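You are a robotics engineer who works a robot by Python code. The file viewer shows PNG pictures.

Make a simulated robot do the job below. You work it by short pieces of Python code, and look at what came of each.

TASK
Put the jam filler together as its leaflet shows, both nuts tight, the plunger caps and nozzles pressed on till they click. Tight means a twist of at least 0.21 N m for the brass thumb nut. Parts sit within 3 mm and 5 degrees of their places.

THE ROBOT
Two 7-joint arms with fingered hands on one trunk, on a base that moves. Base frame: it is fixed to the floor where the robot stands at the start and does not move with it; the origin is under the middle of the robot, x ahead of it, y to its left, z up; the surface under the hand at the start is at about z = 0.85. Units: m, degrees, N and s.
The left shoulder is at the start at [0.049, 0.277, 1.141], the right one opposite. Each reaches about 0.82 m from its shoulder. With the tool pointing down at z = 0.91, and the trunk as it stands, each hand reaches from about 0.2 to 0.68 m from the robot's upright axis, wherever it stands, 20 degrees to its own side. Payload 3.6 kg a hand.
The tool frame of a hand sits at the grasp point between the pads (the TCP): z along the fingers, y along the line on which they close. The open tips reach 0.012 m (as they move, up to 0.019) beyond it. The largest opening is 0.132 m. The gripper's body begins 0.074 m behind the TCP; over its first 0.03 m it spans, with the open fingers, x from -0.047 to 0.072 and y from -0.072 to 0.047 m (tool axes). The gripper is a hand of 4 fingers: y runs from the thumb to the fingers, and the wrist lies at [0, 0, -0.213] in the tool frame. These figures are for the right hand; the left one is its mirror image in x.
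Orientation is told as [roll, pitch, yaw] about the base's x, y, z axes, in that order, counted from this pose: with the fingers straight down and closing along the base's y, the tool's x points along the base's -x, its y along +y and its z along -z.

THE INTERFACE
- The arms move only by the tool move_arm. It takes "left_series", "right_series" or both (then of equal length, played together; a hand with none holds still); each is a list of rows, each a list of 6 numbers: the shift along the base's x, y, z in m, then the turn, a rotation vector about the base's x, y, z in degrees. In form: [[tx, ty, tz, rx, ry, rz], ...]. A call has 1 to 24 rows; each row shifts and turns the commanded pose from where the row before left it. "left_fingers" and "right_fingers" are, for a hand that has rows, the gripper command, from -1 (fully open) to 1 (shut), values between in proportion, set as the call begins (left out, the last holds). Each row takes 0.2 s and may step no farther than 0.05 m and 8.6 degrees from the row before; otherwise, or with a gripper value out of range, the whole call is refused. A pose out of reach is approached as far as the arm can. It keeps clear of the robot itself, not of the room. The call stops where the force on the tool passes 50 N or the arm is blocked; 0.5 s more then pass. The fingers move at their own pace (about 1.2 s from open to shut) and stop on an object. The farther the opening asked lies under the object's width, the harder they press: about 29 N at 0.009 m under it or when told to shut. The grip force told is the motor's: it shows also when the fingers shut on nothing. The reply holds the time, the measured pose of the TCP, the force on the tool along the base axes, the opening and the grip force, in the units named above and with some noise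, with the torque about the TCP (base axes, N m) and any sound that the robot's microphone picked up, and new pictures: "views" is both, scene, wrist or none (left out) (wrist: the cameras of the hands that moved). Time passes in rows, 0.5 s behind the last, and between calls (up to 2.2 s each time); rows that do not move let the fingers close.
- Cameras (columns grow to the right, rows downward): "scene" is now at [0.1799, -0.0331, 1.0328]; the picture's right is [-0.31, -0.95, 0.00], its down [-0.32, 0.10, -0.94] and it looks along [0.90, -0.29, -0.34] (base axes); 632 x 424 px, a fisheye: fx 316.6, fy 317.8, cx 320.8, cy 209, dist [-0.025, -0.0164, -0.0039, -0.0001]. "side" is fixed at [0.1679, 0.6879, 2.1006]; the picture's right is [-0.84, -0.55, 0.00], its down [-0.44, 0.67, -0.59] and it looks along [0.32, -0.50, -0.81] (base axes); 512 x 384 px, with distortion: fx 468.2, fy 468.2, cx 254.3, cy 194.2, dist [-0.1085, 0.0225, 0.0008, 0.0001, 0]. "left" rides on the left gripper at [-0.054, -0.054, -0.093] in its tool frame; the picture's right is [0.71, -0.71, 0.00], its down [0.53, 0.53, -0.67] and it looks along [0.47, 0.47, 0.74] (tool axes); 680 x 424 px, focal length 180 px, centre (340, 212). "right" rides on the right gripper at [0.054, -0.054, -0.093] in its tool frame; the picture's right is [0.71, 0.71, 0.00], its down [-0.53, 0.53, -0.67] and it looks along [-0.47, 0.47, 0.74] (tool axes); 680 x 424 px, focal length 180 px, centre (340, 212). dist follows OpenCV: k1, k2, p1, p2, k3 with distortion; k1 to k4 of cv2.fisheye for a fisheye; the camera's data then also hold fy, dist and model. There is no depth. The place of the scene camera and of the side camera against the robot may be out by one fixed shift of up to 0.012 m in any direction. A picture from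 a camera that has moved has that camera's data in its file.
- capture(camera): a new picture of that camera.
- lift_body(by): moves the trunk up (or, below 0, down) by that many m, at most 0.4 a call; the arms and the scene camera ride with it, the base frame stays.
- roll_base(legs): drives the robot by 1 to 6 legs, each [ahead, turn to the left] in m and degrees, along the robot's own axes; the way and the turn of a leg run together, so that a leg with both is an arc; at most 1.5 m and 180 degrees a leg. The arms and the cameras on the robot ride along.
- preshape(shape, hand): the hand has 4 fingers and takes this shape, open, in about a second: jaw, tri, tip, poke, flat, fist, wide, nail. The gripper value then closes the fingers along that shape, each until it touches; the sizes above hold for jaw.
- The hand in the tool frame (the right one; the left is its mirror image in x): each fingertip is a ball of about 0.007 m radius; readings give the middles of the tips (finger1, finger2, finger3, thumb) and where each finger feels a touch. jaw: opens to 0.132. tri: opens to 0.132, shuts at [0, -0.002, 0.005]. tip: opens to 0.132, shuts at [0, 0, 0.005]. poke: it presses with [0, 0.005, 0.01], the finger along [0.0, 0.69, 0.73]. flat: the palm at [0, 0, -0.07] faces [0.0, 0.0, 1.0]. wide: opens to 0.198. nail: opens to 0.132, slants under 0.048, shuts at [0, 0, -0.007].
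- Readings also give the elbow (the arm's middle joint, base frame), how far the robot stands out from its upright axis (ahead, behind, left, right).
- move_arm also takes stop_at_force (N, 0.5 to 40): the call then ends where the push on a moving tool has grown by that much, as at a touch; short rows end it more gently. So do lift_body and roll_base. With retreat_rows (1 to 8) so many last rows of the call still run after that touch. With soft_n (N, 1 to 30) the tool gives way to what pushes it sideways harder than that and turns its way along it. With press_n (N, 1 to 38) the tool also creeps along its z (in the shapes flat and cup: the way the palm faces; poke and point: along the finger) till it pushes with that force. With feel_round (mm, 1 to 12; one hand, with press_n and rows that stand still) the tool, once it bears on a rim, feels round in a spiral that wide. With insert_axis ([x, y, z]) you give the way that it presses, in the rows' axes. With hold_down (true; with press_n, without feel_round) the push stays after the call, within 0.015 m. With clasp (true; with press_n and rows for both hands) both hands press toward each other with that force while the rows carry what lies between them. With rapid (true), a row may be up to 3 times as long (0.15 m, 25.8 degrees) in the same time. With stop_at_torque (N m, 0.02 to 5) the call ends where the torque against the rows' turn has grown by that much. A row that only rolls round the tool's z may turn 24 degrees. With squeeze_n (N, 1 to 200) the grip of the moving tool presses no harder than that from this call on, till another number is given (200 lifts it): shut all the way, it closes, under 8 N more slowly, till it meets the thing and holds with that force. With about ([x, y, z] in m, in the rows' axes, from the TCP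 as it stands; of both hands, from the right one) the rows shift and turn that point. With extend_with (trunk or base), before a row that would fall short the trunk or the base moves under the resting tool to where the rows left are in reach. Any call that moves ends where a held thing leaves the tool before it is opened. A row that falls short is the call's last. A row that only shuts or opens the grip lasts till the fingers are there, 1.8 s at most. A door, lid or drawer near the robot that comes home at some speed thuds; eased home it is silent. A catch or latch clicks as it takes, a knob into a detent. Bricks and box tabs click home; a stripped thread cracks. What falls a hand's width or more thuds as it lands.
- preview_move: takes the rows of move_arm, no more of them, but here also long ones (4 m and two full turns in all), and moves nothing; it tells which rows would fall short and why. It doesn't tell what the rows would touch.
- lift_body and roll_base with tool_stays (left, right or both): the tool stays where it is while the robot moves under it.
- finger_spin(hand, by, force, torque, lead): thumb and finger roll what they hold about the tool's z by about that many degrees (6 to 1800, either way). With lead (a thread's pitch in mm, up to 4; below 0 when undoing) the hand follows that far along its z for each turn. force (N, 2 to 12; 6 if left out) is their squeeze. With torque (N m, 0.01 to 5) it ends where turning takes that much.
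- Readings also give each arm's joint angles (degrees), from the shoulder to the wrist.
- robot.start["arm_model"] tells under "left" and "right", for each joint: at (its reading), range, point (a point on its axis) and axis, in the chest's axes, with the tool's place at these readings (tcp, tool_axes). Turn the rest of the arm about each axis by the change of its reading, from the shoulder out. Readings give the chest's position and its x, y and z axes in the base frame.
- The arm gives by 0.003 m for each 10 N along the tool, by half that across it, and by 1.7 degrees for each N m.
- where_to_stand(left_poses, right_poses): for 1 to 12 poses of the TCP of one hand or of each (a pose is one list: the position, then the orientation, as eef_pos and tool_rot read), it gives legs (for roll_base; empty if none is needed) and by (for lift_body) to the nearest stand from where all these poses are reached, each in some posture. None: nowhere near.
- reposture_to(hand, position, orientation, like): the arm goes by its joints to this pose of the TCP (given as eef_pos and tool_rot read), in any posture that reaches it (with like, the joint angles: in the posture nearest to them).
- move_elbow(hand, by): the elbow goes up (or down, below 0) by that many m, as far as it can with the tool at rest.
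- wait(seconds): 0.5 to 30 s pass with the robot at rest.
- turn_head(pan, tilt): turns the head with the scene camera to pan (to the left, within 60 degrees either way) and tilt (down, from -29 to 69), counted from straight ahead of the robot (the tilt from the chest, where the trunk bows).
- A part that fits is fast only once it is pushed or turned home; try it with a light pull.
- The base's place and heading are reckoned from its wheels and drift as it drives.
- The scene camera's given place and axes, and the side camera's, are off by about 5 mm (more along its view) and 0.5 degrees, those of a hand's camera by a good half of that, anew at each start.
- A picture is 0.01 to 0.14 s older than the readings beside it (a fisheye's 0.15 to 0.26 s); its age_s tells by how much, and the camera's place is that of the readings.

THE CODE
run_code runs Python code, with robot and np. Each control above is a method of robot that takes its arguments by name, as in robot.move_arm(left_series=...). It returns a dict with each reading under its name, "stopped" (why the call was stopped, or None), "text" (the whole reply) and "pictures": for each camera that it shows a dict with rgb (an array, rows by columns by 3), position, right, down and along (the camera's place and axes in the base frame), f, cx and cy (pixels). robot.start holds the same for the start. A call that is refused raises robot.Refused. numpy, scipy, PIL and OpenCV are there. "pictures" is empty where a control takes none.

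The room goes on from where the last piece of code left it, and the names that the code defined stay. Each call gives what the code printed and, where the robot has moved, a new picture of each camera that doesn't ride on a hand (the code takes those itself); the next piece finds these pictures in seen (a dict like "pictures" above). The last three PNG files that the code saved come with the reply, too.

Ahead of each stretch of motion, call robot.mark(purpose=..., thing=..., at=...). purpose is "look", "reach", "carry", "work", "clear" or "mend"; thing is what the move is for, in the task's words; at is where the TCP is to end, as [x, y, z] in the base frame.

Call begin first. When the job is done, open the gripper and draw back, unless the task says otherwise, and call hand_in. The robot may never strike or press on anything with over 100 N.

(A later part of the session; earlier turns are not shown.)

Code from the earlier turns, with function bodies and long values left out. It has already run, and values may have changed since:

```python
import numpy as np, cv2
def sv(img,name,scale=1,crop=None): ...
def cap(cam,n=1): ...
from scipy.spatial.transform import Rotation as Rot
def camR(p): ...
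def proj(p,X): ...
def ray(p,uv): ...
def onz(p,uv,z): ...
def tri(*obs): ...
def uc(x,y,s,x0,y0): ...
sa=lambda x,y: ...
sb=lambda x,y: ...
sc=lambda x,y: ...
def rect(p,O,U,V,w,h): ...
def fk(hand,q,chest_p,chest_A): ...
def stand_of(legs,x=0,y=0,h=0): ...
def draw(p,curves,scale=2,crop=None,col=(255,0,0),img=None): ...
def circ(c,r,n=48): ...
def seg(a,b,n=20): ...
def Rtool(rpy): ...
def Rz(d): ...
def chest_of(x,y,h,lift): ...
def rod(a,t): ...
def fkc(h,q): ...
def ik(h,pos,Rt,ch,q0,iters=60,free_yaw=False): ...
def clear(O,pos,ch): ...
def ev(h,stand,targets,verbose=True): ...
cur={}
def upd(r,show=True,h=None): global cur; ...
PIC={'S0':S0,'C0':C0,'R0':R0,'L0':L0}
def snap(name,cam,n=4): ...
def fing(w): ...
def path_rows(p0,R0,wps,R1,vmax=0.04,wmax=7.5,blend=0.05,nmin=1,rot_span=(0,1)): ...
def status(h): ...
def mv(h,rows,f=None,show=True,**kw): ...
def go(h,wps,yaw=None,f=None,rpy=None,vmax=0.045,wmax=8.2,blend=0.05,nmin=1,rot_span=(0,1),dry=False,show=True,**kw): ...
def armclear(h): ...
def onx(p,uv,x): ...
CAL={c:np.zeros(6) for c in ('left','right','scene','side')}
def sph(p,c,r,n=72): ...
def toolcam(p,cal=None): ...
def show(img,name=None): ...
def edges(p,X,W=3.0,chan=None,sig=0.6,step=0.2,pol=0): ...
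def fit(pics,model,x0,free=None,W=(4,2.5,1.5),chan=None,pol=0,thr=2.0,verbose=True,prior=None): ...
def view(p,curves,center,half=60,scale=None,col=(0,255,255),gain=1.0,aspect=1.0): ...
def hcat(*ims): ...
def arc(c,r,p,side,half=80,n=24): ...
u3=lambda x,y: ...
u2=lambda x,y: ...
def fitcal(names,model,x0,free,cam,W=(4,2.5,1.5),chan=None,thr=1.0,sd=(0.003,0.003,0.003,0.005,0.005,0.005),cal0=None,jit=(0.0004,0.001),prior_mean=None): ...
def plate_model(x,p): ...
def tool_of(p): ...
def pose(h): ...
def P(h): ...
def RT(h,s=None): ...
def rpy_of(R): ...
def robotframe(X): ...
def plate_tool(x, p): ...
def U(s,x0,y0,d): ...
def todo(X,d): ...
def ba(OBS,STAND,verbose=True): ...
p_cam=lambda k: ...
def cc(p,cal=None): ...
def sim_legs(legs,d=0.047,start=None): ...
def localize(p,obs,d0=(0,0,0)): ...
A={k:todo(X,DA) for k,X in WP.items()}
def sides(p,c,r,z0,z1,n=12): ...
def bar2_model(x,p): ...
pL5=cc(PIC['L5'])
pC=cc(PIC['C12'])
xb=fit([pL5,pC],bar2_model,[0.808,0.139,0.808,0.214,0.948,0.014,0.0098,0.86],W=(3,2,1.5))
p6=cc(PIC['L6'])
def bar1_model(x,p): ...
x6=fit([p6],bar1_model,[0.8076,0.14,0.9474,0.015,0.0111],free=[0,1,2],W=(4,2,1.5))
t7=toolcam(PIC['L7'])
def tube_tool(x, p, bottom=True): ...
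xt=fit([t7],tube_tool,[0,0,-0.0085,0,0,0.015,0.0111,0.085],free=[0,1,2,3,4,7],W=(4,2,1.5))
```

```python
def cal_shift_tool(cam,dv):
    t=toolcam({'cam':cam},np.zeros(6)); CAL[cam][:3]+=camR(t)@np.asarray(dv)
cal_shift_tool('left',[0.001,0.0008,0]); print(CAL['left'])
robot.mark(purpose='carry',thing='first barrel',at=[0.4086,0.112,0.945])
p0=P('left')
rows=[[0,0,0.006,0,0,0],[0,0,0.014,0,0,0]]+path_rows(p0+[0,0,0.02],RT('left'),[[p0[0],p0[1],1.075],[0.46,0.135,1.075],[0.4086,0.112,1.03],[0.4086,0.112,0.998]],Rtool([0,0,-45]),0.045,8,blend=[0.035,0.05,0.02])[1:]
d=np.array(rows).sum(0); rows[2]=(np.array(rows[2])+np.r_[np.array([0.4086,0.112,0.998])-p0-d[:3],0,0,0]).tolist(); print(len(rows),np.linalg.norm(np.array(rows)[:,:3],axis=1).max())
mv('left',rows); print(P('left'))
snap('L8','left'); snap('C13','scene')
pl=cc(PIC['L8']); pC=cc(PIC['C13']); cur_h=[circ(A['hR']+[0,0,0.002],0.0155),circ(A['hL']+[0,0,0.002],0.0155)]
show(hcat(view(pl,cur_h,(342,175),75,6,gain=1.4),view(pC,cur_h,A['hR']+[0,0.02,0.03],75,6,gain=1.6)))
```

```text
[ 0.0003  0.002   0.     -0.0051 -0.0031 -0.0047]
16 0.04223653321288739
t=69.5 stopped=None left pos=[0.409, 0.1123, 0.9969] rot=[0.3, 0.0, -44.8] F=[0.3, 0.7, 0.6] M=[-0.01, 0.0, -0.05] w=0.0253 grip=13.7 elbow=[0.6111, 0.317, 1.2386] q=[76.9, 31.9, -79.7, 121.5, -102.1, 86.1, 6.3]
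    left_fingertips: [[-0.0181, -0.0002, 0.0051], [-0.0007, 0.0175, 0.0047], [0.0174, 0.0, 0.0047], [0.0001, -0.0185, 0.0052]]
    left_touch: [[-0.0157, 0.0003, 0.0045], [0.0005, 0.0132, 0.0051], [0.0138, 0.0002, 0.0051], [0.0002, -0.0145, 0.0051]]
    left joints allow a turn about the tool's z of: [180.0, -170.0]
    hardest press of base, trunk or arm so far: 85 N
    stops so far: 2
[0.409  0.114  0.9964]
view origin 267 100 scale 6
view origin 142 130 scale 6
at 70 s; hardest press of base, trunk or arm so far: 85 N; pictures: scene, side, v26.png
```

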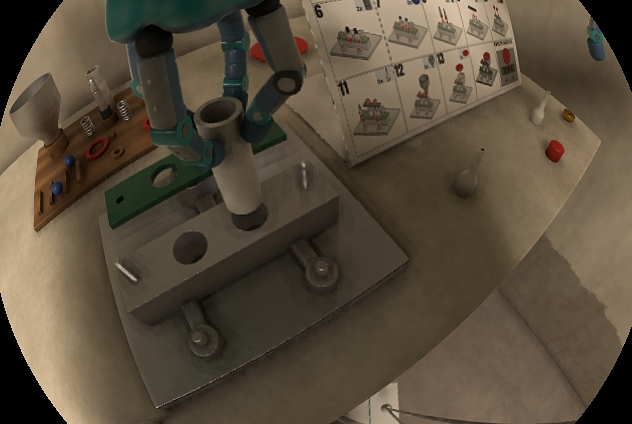

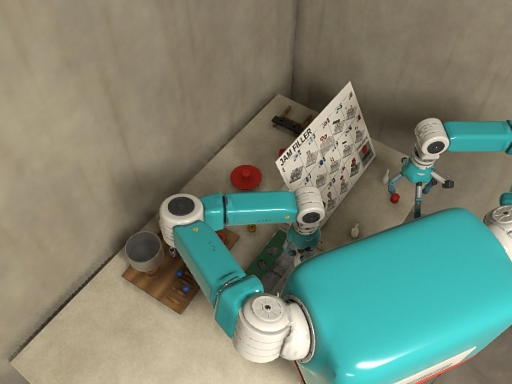

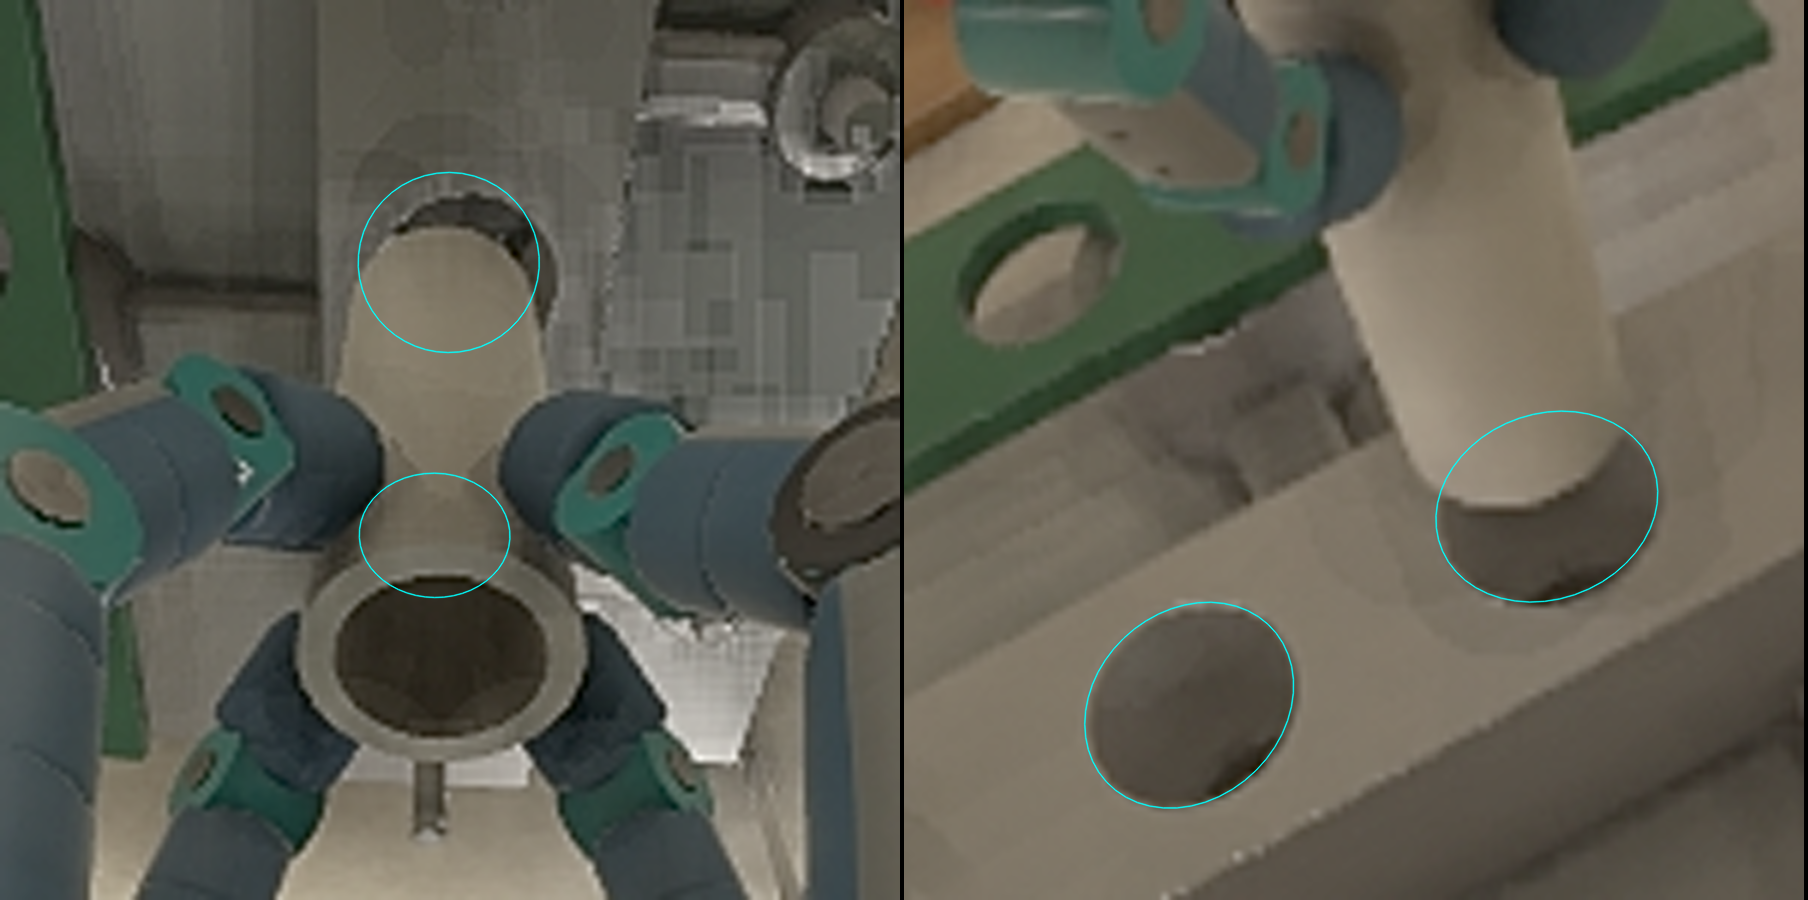

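```python
def reloff(obs):
    """obs: list of (camera, target point in that camera's reckoning, held point likewise); returns held - target"""
    A_=np.zeros((3,3)); b=np.zeros(3); L=[]
    for p,T,H in obs:
        d=H-p['position']; D=np.linalg.norm(d); d=d/D; M=np.eye(3)-np.outer(d,d); w=(p['f']/D)**2; A_+=w*M; b+=w*M@(H-T); L.append((M,H-T))
    x=np.linalg.solve(A_,b); print('held - target',x,'res',[round(float(np.linalg.norm(M@(x-v))),5) for M,v in L]); return x
def hole_model(x,p): return [arc(x[:3],x[3],p,1,x[4],30)]
def foot_model(x,p): return [arc(x[:3],x[3],p,1,75,24)]+sides(p,x[:2],x[3],x[2]+0.003,x[2]+x[4],12)
# scene: whole hole from the picture before the hand came; near rim now
hS=fit([pC],hole_model,[*A['hR'][:2],0.906,0.0153,85],free=[0,1],W=(3,2,1.5))
hSL=fit([pC],hole_model,[*A['hL'][:2],0.906,0.0153,178],free=[0,1,3],W=(3,2,1.5))
fS=fit([pC],foot_model,[0.411,0.112,0.919,0.0149,0.04],free=[0,1,3],W=(5,3,1.5))
def hole_model2(x,p):
    t=np.radians(np.linspace(-170,-40,30)); return [np.array(x[:3])+np.stack([x[3]*np.cos(t),x[3]*np.sin(t),0*t],1)]
hH=fit([pl],hole_model2,[0.4053,0.116,0.906,0.0153],free=[0,1],W=(3,2,1.5))
fH=fit([pl],foot_model,[0.41,0.114,0.919,0.0149,0.04],free=[0,1,3],W=(4,2,1.5))
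d=reloff([(pC,hS[:3],fS[:3]),(pl,hH[:3],fH[:3])])
show(hcat(view(pl,hole_model2(hH,pl)+foot_model(fH,pl),(342,150),40,10,gain=1.4),view(pC,hole_model(hS,pC)+foot_model(fS,pC),hS[:3]+[0,0,0.015],40,10,gain=1.6)))
```

```text
fit [ 0.4076  0.1119  0.906   0.0153 85.    ] n 30 mad 0.11
fit [  0.4109   0.1678   0.906    0.0154 178.    ] n 30 mad 0.11
fit [0.4146 0.1104 0.919  0.0151 0.04  ] n 48 mad 0.1
fit [0.4052 0.1155 0.906  0.0153] n 30 mad 0.11
fit [0.4095 0.1158 0.919  0.0153 0.04  ] n 44 mad 0.09
held - target [ 0.0044 -0.001   0.0162] res [9e-05, 0.00015]
view origin 302 110 scale 10
view origin 205 163 scale 10
at 70 s; hardest press of base, trunk or arm so far: 85 N; pictures: v27.png
```

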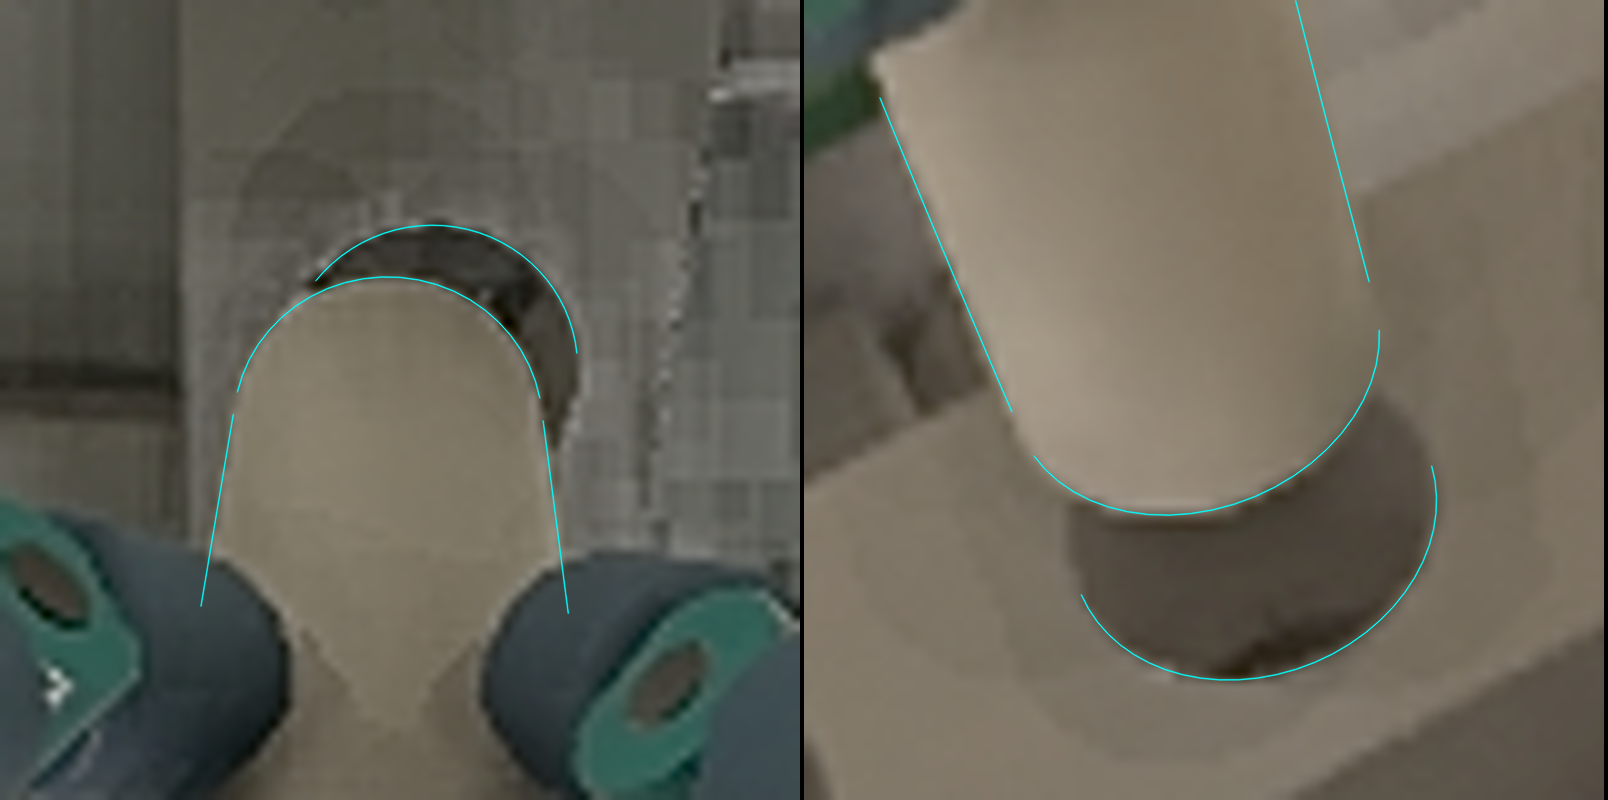

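```python
mv('left',[[-0.0022,0.0005,-0.005],[-0.0022,0.0005,-0.005],[0,0,-0.002]]); print(P('left'))
snap('L9','left'); snap('C14','scene'); pl=cc(PIC['L9']); pC=cc(PIC['C14'])
hS=fit([pC],hole_model,[*hS[:3],0.0154,60],free=[0,1],W=(1.5,1.2))
fS=fit([pC],foot_model,[0.4095,0.1117,0.910,0.0151,0.04],free=[0,1],W=(2,1.2))
show(hcat(view(pl,[],(342,150),40,10,gain=1.4),view(pC,hole_model(hS,pC)+foot_model(fS,pC),hS[:3]+[0,0,0.015],40,10,gain=1.6)))
```

```text
t=70.4 stopped=None left pos=[0.4045, 0.1133, 0.985] rot=[0.3, 0.0, -44.8] F=[0.1, 0.1, -0.2] M=[-0.01, -0.06, -0.02] w=0.0253 grip=14.0 elbow=[0.614, 0.3128, 1.2341] q=[76.3, 31.0, -81.8, 121.2, -104.0, 84.7, 7.1]
    left_fingertips: [[-0.0181, -0.0002, 0.0051], [-0.0007, 0.0175, 0.0047], [0.0174, 0.0, 0.0047], [0.0001, -0.0185, 0.0052]]
    left_touch: [[-0.0143, 0.0001, 0.0051], [-0.0006, 0.0144, 0.0054], [0.0142, 0.0, 0.0044], [-0.0005, -0.0146, 0.0049]]
    left joints allow a turn about the tool's z of: [180.0, -170.0]
    hardest press of base, trunk or arm so far: 85 N
    stops so far: 2
[0.405  0.1141 0.985 ]
fit [ 0.4077  0.1123  0.906   0.0154 60.    ] n 30 mad 0.12
fit [0.4082 0.1124 0.91   0.0151 0.04  ] n 48 mad 0.22
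view origin 302 110 scale 10
view origin 205 165 scale 10
at 70 s; hardest press of base, trunk or arm so far: 85 N; pictures: scene, side, v28.png
```

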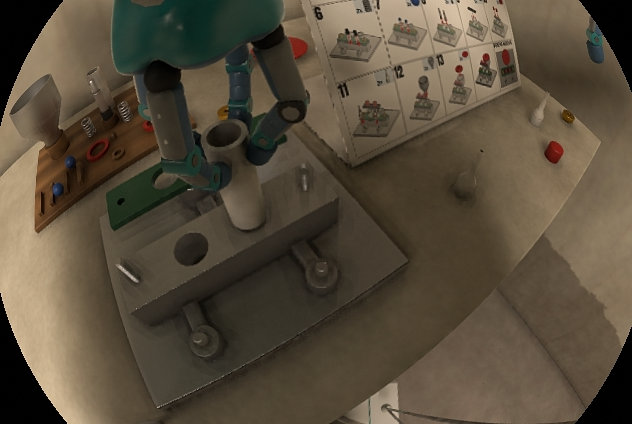

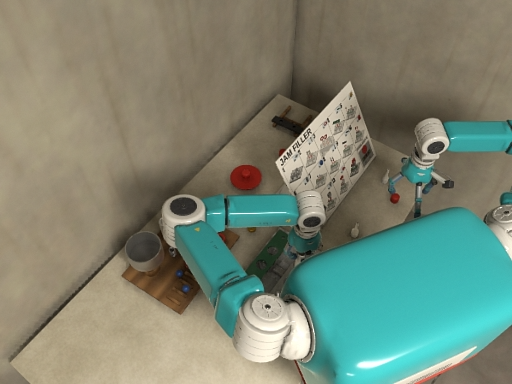

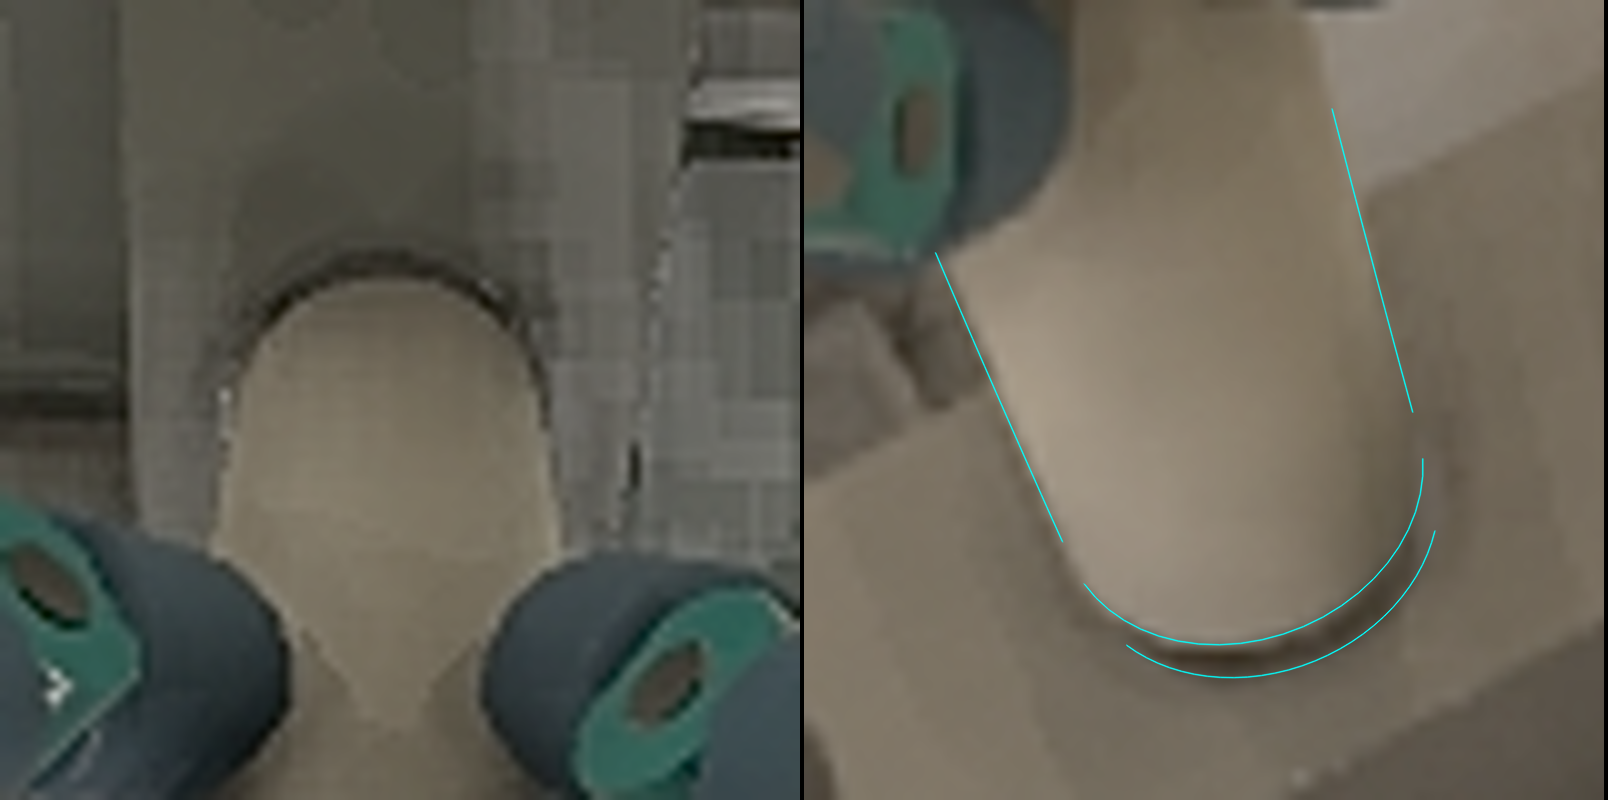

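```python
robot.mark(purpose='work',thing='first barrel',at=[0.405,0.114,0.945])
mv('left',[[0,0,-0.003],[0,0,-0.003]]+[[0,0,-0.005]]*9,stop_at_force=5); print(P('left'))
```

```text
t=71.6 stopped=stopped in row 3 (left hand): the force on the tool changed by as much as was asked; the commanded pose now lies on the row's line, as far along as the tool got left pos=[0.4036, 0.1125, 0.9818] rot=[0.2, -0.1, -44.8] F=[-0.1, 0.1, 2.9] M=[0.0, 0.01, 0.04] w=0.0259 grip=14.5 elbow=[0.6076, 0.3094, 1.2312] q=[75.9, 30.9, -82.1, 120.8, -104.5, 84.5, 6.9]
    left_fingertips: [[-0.0181, -0.0002, 0.0051], [-0.0007, 0.0175, 0.0047], [0.0186, 0.0005, 0.004], [0.0001, -0.0185, 0.0052]]
    left_touch: [[-0.0145, -0.0006, 0.0048], [0.0, 0.0142, 0.0049], [0.0139, 0.0004, 0.0052], [-0.0003, -0.014, 0.0051]]
    left joints allow a turn about the tool's z of: [180.0, -170.0]
    hardest press of base, trunk or arm so far: 85 N
    stops so far: 2
    stopped in row 3 (left hand): the force on the tool changed by as much as was asked; the commanded pose now lies on the row's line, as far along as the tool got
[0.4049 0.1143 0.9814]
at 72 s; hardest press of base, trunk or arm so far: 85 N; pictures: scene, side
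```

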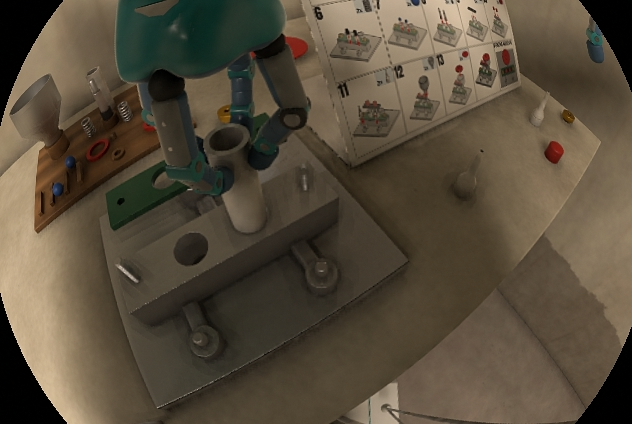

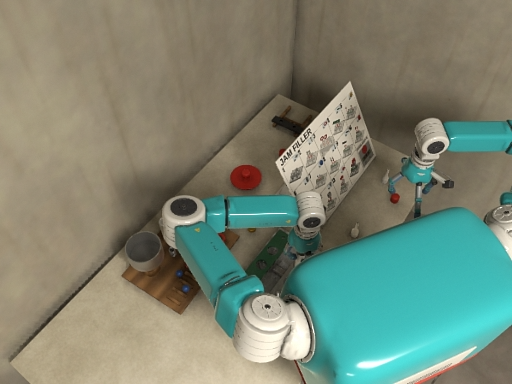

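```python
snap('L10','left',6); snap('C15','scene',6); pl=cc(PIC['L10']); pC=cc(PIC['C15'])
hSL=fit([pC],hole_model,[*hSL[:3],0.0154,178],free=[0,1],W=(2,1.2))
hR_=hSL[:3]+[-0.0033,-0.0559,0]
fS=fit([pC],foot_model,[0.4082,0.1117,0.906,0.0151,0.04],free=[0,1,3],W=(2,1.2)); print(hR_)
show(hcat(view(pl,[],(342,150),25,16,gain=1.4),view(pC,[],hS[:3]+[0,0,0.002],25,16,gain=1.8)))
```

```text
fit [  0.411    0.1682   0.906    0.0154 178.    ] n 30 mad 0.15
fit [0.4072 0.1126 0.906  0.0149 0.04  ] n 48 mad 0.2
[0.4077 0.1123 0.906 ]
view origin 317 125 scale 16
view origin 224 189 scale 16
at 72 s; hardest press of base, trunk or arm so far: 85 N; pictures: v29.png
```

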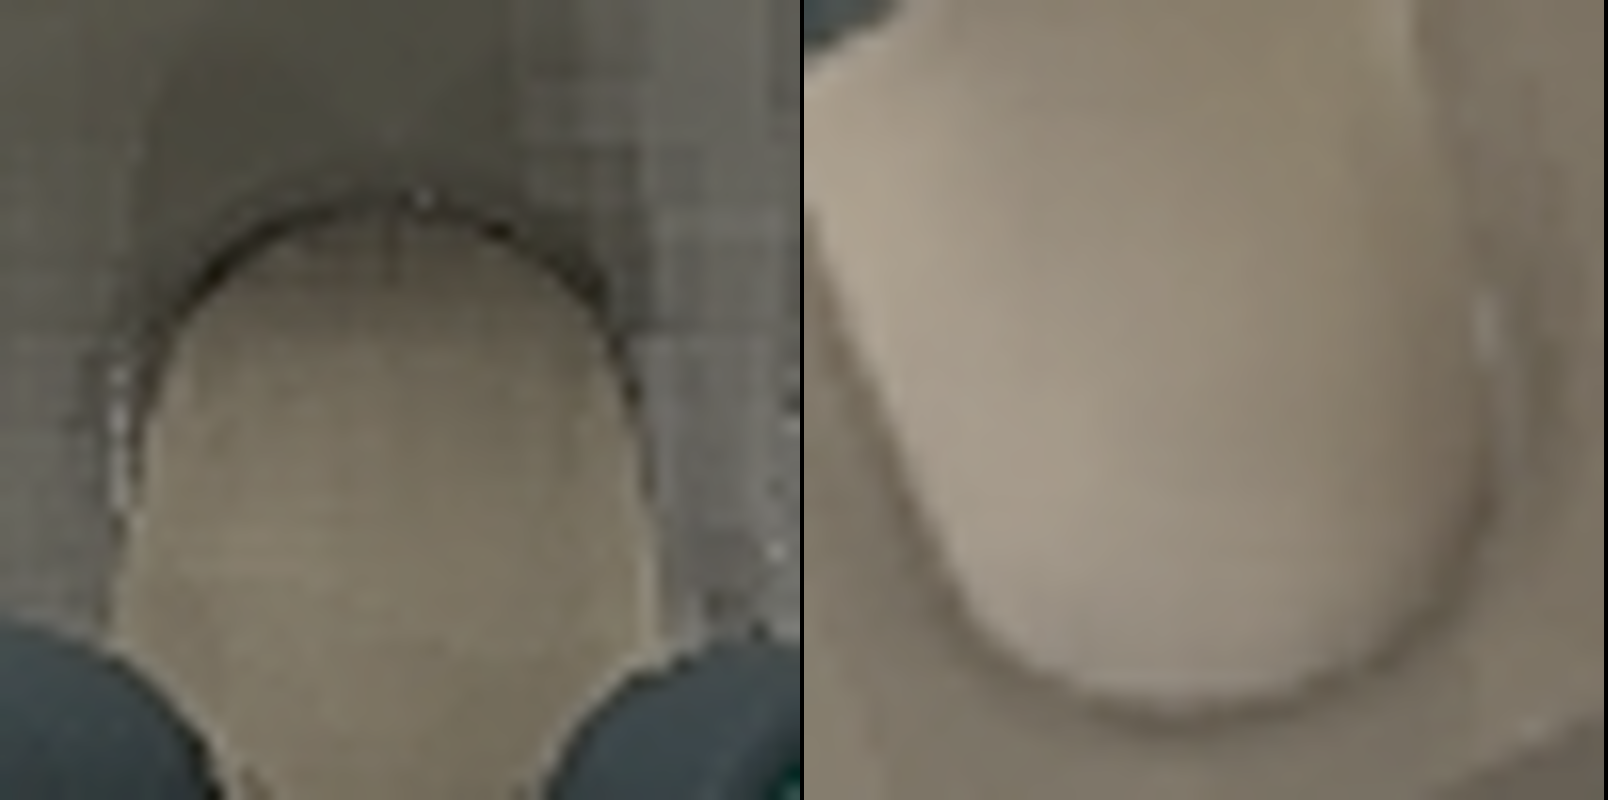

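```python
mv('left',[[0,0,0]]*3,press_n=8,feel_round=2); print(P('left'))
snap('L11','left',3); snap('C16','scene',3); pl=cc(PIC['L11']); pC=cc(PIC['C16'])
show(hcat(view(pl,[],(342,190),60,7,gain=1.4),view(pC,[],hS[:3]+[0,0,0.02],60,7,gain=1.8)))
```

```text
t=77.3 stopped=stopped in row 3 (left hand): it sank and bears again, or is held from two sides; the commanded pose is now the measured one left pos=[0.4055, 0.1135, 0.9421] rot=[0.2, -0.1, -44.8] F=[-1.2, 0.2, 3.0] M=[0.03, 0.04, -0.01] w=0.0259 grip=14.2 elbow=[0.6066, 0.3139, 1.2085] q=[72.3, 29.5, -85.9, 117.8, -109.8, 81.8, 5.6]
    left_mean force: [0.06, 0.0, 2.07]
    left_fingertips: [[-0.0181, -0.0002, 0.0051], [-0.0007, 0.0175, 0.0047], [0.0178, -0.0004, 0.0051], [0.0001, -0.0185, 0.0052]]
    left_touch: [[-0.0158, 0.0006, 0.0052], [0.0001, 0.0148, 0.0049], [0.014, 0.0002, 0.0046], [-0.0005, -0.014, 0.0049]]
    left joints allow a turn about the tool's z of: [180.0, -180.0]
    the left tool went since the first touch: [0.0008, 0.0006, -0.0394]
    hardest press of base, trunk or arm so far: 85 N
    stops so far: 2
    stopped in row 3 (left hand): it sank and bears again, or is held from two sides; the commanded pose is now the measured one
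[0.4046 0.1144 0.9429]
view origin 282 130 scale 7
view origin 184 141 scale 7
at 77 s; hardest press of base, trunk or arm so far: 85 N; pictures: scene, side, v30.png
```

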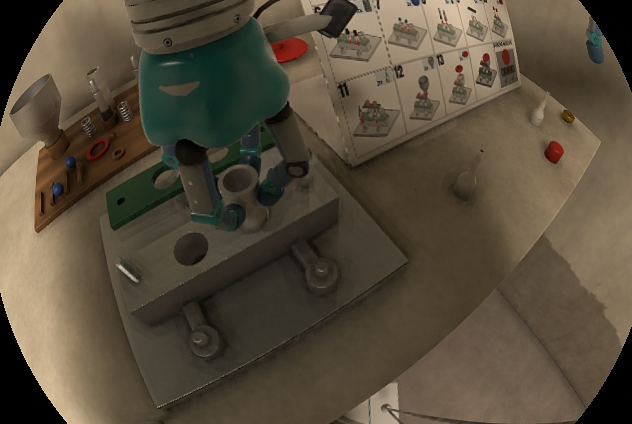

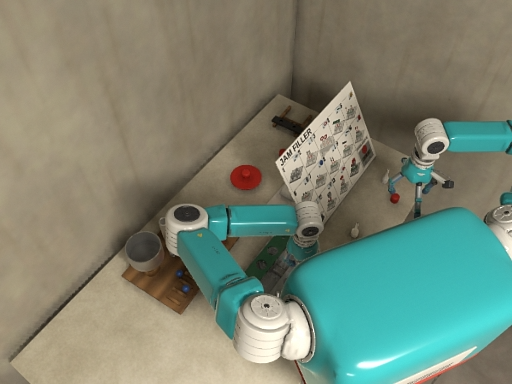

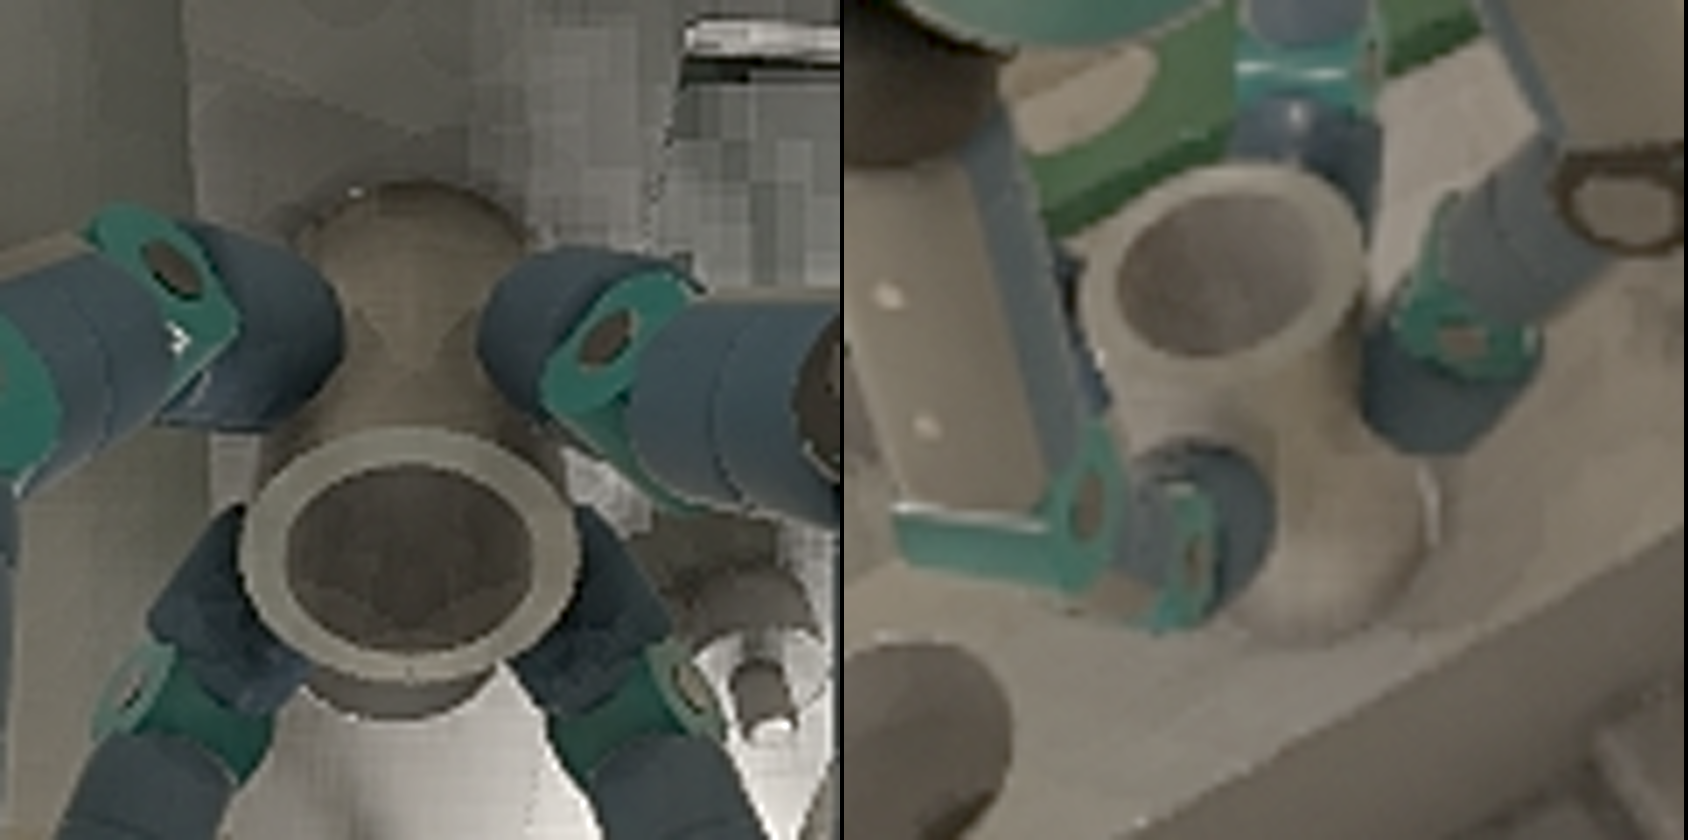

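```python
def release_go(h,w,wps,yaw,pre=((0,0,0),(0,0,0.003)),blend=0.05,vmax=0.045,rot_span=(0,1),rpy=None,**kw):
    p0=P(h); pre=[list(r)+[0,0,0] for r in pre]; p1=p0+np.array(pre).sum(0)[:3]
    wps=[[p0[i] if w_[i] is None else w_[i] for i in range(3)] for w_ in wps]
    rows=pre+path_rows(p1,RT(h),wps,Rtool(rpy if rpy is not None else [0,0,yaw]),vmax,8.2,blend,rot_span=rot_span)
    return mv(h,rows,f=None if w is None else fing(w),**kw)
robot.mark(purpose='reach',thing='second barrel',at=[0.8075,0.2145,0.938])
release_go('left',0.05,[[None,None,1.04],[0.8075,0.2145,1.04],[0.8075,0.2145,0.938]],-45,blend=0.05); print(P('left'))
snap('L12','left'); p6=cc(PIC['L12'])
x6=fit([p6],bar1_model,[0.8075,0.2145,0.946,0.0151,0.0111],free=[0,1,2],W=(5,3,1.5)); print(x6[:3]-P('left'))
show(view(p6,bar1_model(x6,p6),(342,205),70,5))
```

```text
t=81.9 stopped=None left pos=[0.8088, 0.2124, 0.9345] rot=[0.1, 0.1, -45.1] F=[0.5, -1.0, 0.2] M=[0.0, -0.02, 0.02] w=0.0499 grip=0.1 elbow=[0.6359, 0.4329, 1.2291] q=[65.6, 51.6, -74.2, 60.7, -92.3, 74.7, -76.7]
    left_fingertips: [[-0.031, 0.0001, 0.0051], [0.0001, 0.0321, 0.0047], [0.032, 0.001, 0.0047], [0.0008, -0.0314, 0.0045]]
    left joints allow a turn about the tool's z of: [90.0, -250.0]
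    hardest press of base, trunk or arm so far: 85 N
    stops so far: 2
[0.8082 0.2159 0.9355]
fit [0.8074 0.217  0.9458 0.0151 0.0111] n 65 mad 0.1
[-0.0008  0.0011  0.0103]
view origin 272 135 scale 5
at 82 s; hardest press of base, trunk or arm so far: 85 N; pictures: scene, side, v31.png
```

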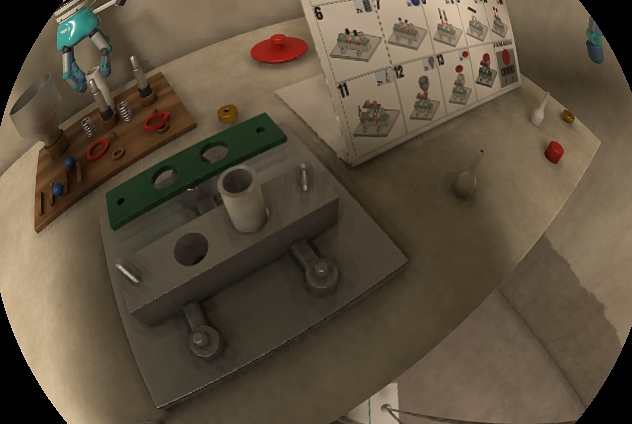

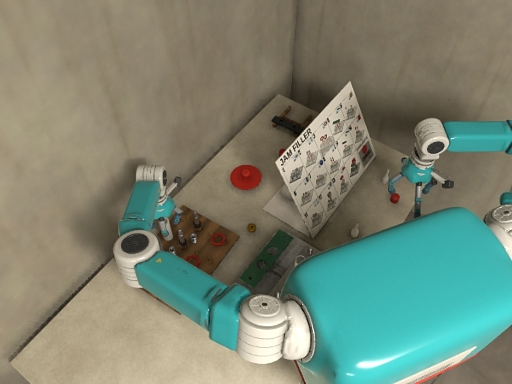

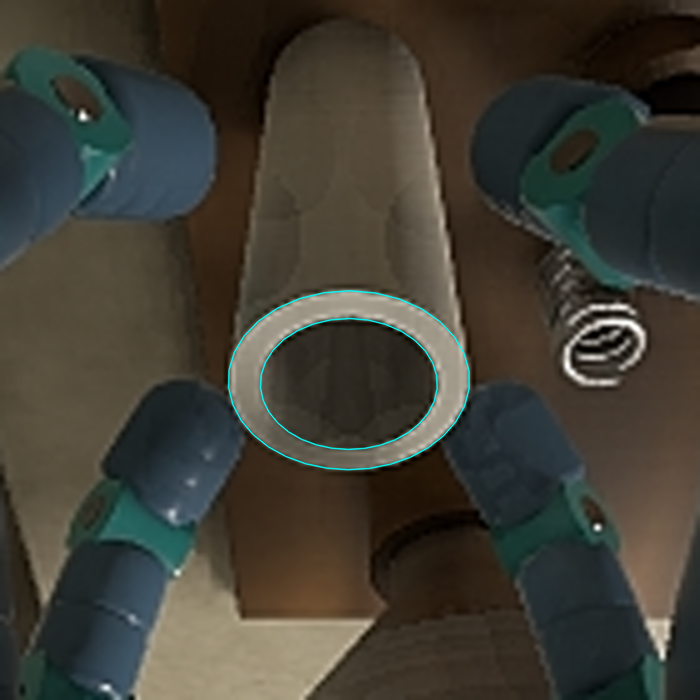

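```python
mv('left',[[-0.0008,0.0011,0.001],[0,0,0],[0,0,0],[0,0,0]],f=1.0,squeeze_n=14)
def lift_go(h,wps,yaw,first=(0.005,0.012),blend=0.04,vmax=0.045,rot_span=(0,1),rpy=None,**kw):
    return release_go(h,None,wps,yaw,pre=[(0,0,z) for z in first],blend=blend,vmax=vmax,rot_span=rot_span,rpy=rpy,**kw)
if cur['left_gripper_width']>0.02:
    robot.mark(purpose='carry',thing='second barrel',at=[0.4083,0.1697,0.943])
    lift_go('left',[[None,None,1.07],[0.4083,0.1697,1.07],[0.4083,0.1697,0.992]],-45,blend=[0.035,0.04]); print(P('left'))
snap('L13','left'); snap('C17','scene'); pl=cc(PIC['L13']); pC=cc(PIC['C17'])
hS2=fit([pC],hole_model,[*hSL[:3],0.0154,75],free=[0,1],W=(2,1.2))
fS=fit([pC],foot_model,[0.411,0.168,0.917,0.0151,0.04],free=[0,1,3],W=(5,3,1.5))
def hole_model2(x,p): return [arc(x[:3],x[3],p,1,60,30)]
hH=fit([pl],hole_model2,[0.4083,0.171,0.906,0.0154],free=[0,1],W=(3,2,1.2))
fH=fit([pl],foot_model,[*(P('left')[:2]+[0.0005,0.0018]),0.915,0.0152,0.04],free=[0,1,3],W=(2,1.2))
d=reloff([(pC,hS2[:3],fS[:3]),(pl,hH[:3],fH[:3])])
show(hcat(view(pl,hole_model2(hH,pl)+foot_model(fH,pl),(342,150),40,10,gain=1.4),view(pC,hole_model(hS2,pC)+foot_model(fS,pC),hS2[:3]+[0,0,0.015],40,10,gain=1.6)))
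```

```text
t=83.1 stopped=None left pos=[0.8093, 0.2147, 0.9377] rot=[0.1, 0.0, -45.1] F=[-0.4, 0.3, 1.3] M=[-0.01, -0.01, 0.01] w=0.0247 grip=5.2 elbow=[0.6359, 0.4352, 1.2289] q=[65.6, 51.9, -74.2, 61.1, -92.3, 74.7, -76.6]
    left_mean force: [-0.12, -0.03, 0.28]
    left_fingertips: [[-0.0205, 0.0011, 0.0057], [-0.0004, 0.0195, 0.0053], [0.0201, 0.0007, 0.0061], [0.0001, -0.0202, 0.0049]]
    left_touch: [[-0.0148, 0.0011, 0.0065], [-0.0006, 0.0137, 0.0067], [0.0153, 0.0, 0.0069], [0.0004, -0.0155, 0.0065]]
    left joints allow a turn about the tool's z of: [90.0, -250.0]
    hardest press of base, trunk or arm so far: 85 N
    stops so far: 2
t=86.9 stopped=None left pos=[0.4058, 0.1689, 0.9914] rot=[0.1, 0.0, -45.1] F=[0.4, 0.1, -0.8] M=[0.0, -0.01, 0.0] w=0.0251 grip=14.8 elbow=[0.6264, 0.3526, 1.2398] q=[75.0, 39.1, -82.4, 133.3, -104.8, 84.9, 11.0]
    left_fingertips: [[-0.0182, 0.0004, 0.0047], [-0.0003, 0.0183, 0.0049], [0.019, 0.0002, 0.0046], [0.0002, -0.0192, 0.0051]]
    left_touch: [[-0.0141, -0.0003, 0.0055], [0.0007, 0.0135, 0.0042], [0.0142, -0.0001, 0.0046], [0.0, -0.0154, 0.0055]]
    left joints allow a turn about the tool's z of: [190.0, -170.0]
    hardest press of base, trunk or arm so far: 85 N
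    stops so far: 2
[0.4073 0.1697 0.9922]
fit [ 0.4112  0.1679  0.906   0.0154 75.    ] n 30 mad 0.03
fit [0.4109 0.1686 0.917  0.0152 0.04  ] n 48 mad 0.11
fit [0.4093 0.1699 0.906  0.0154] n 30 mad 0.18
fit [0.4072 0.1714 0.915  0.0151 0.04  ] n 44 mad 0.12
held - target [-0.0019  0.0003  0.0129] res [0.00028, 0.00048]
view origin 302 110 scale 10
view origin 142 197 scale 10
at 87 s; hardest press of base, trunk or arm so far: 85 N; pictures: scene, side, v32.png
```

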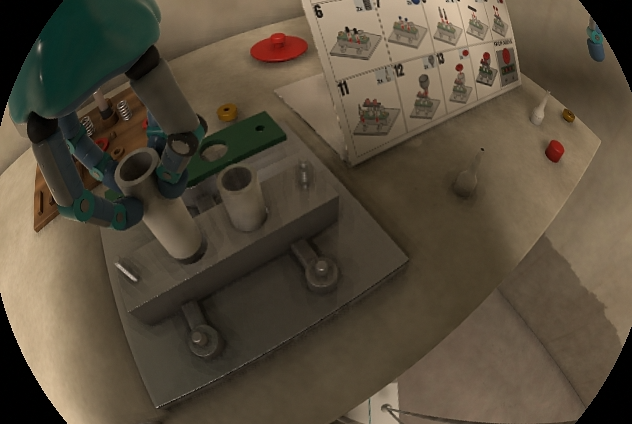

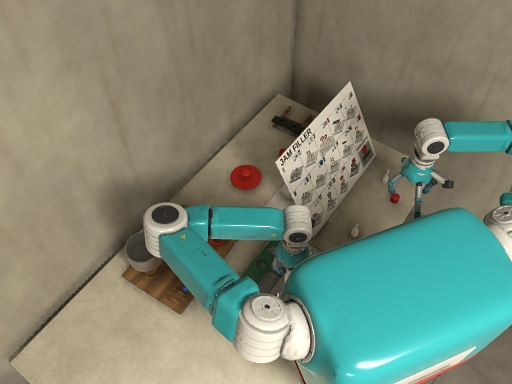

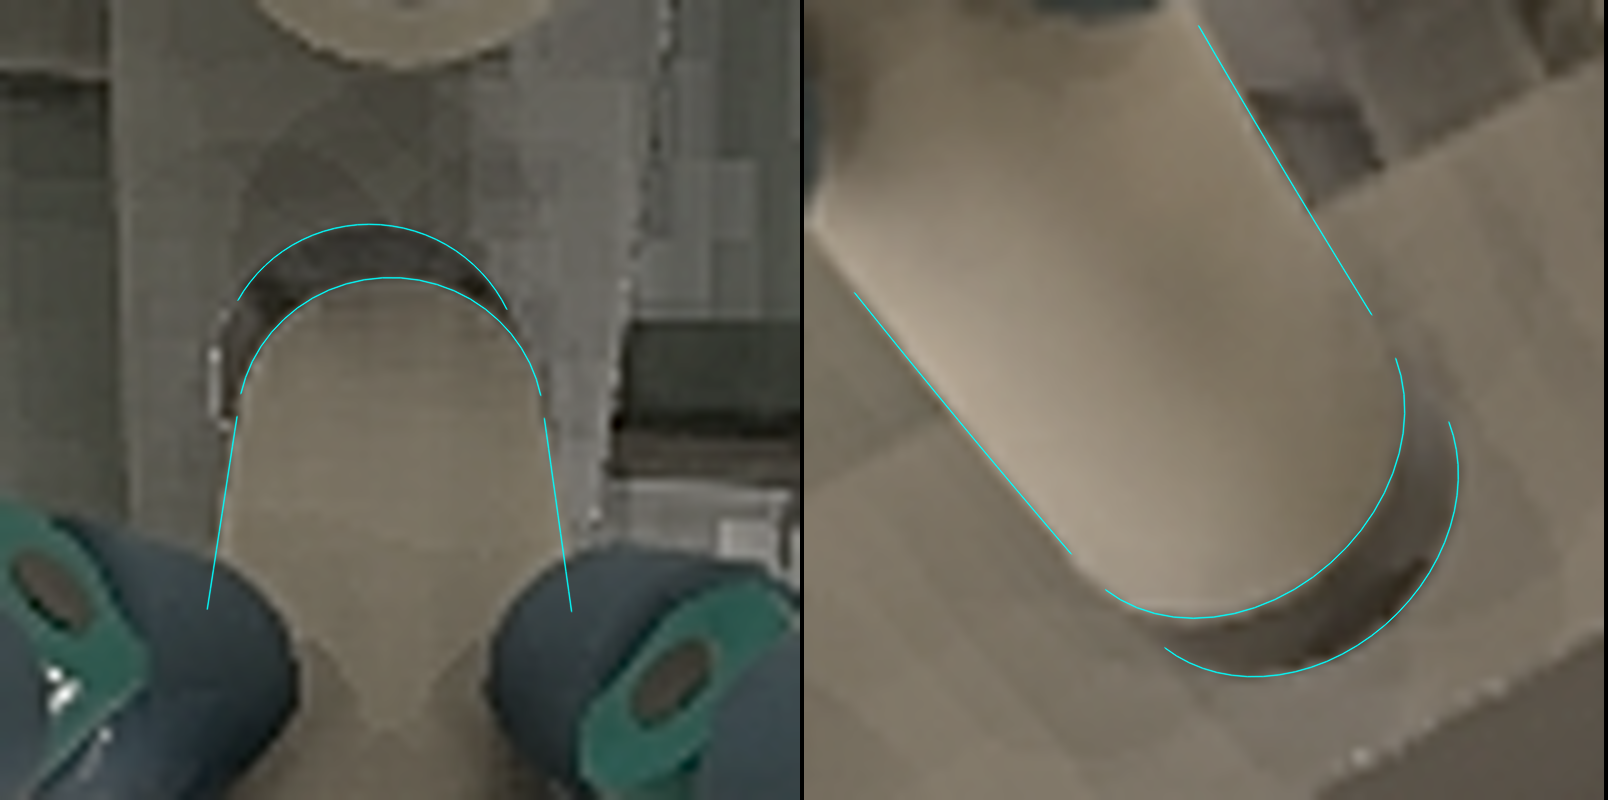

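```python
robot.mark(purpose='work',thing='second barrel',at=[0.409,0.1695,0.941])
mv('left',[[0.0011,-0.0003,-0.005],[0.0011,-0.0003,-0.004],[0,0,-0.002]],show=False); print(P('left'))
mv('left',[[0,0,0]]*3,press_n=8,feel_round=2); print(P('left'))
snap('L14','left',3); snap('C18','scene',3); pl=cc(PIC['L14']); pC=cc(PIC['C18'])
show(hcat(view(pl,[],(342,150),100,4,gain=1.4),view(pC,[],hS2[:3]+[0,-0.02,0.02],80,5,gain=1.8)))
```

```text
[0.4102 0.1692 0.9807]
t=94.6 stopped=stopped in row 3 (left hand): it sank and bears again, or is held from two sides; the commanded pose is now the measured one left pos=[0.4076, 0.168, 0.9411] rot=[1.3, -0.5, -45.0] F=[-0.5, 2.1, 3.9] M=[-0.03, 0.0, 0.04] w=0.0277 grip=13.8 elbow=[0.6196, 0.3517, 1.2103] q=[70.3, 36.3, -87.9, 128.9, -113.2, 83.2, 9.9]
    left_mean force: [0.2, 0.19, 2.26]
    left_fingertips: [[-0.0186, -0.0002, 0.0039], [-0.0003, 0.0183, 0.0049], [0.0191, 0.0002, 0.0042], [0.0005, -0.0187, 0.0042]]
    left_touch: [[-0.0147, 0.0, 0.0046], [-0.0006, 0.0139, 0.0055], [0.0142, 0.0002, 0.0045], [0.0007, -0.0145, 0.0039]]
    left joints allow a turn about the tool's z of: [200.0, -180.0]
    the left tool went since the first touch: [-0.0003, -0.0005, -0.0397]
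    hardest press of base, trunk or arm so far: 85 N
    stops so far: 2
    stopped in row 3 (left hand): it sank and bears again, or is held from two sides; the commanded pose is now the measured one
[0.4076 0.1701 0.941 ]
view origin 242 50 scale 4
view origin 122 140 scale 5
at 95 s; hardest press of base, trunk or arm so far: 85 N; pictures: scene, side, v33.png
```

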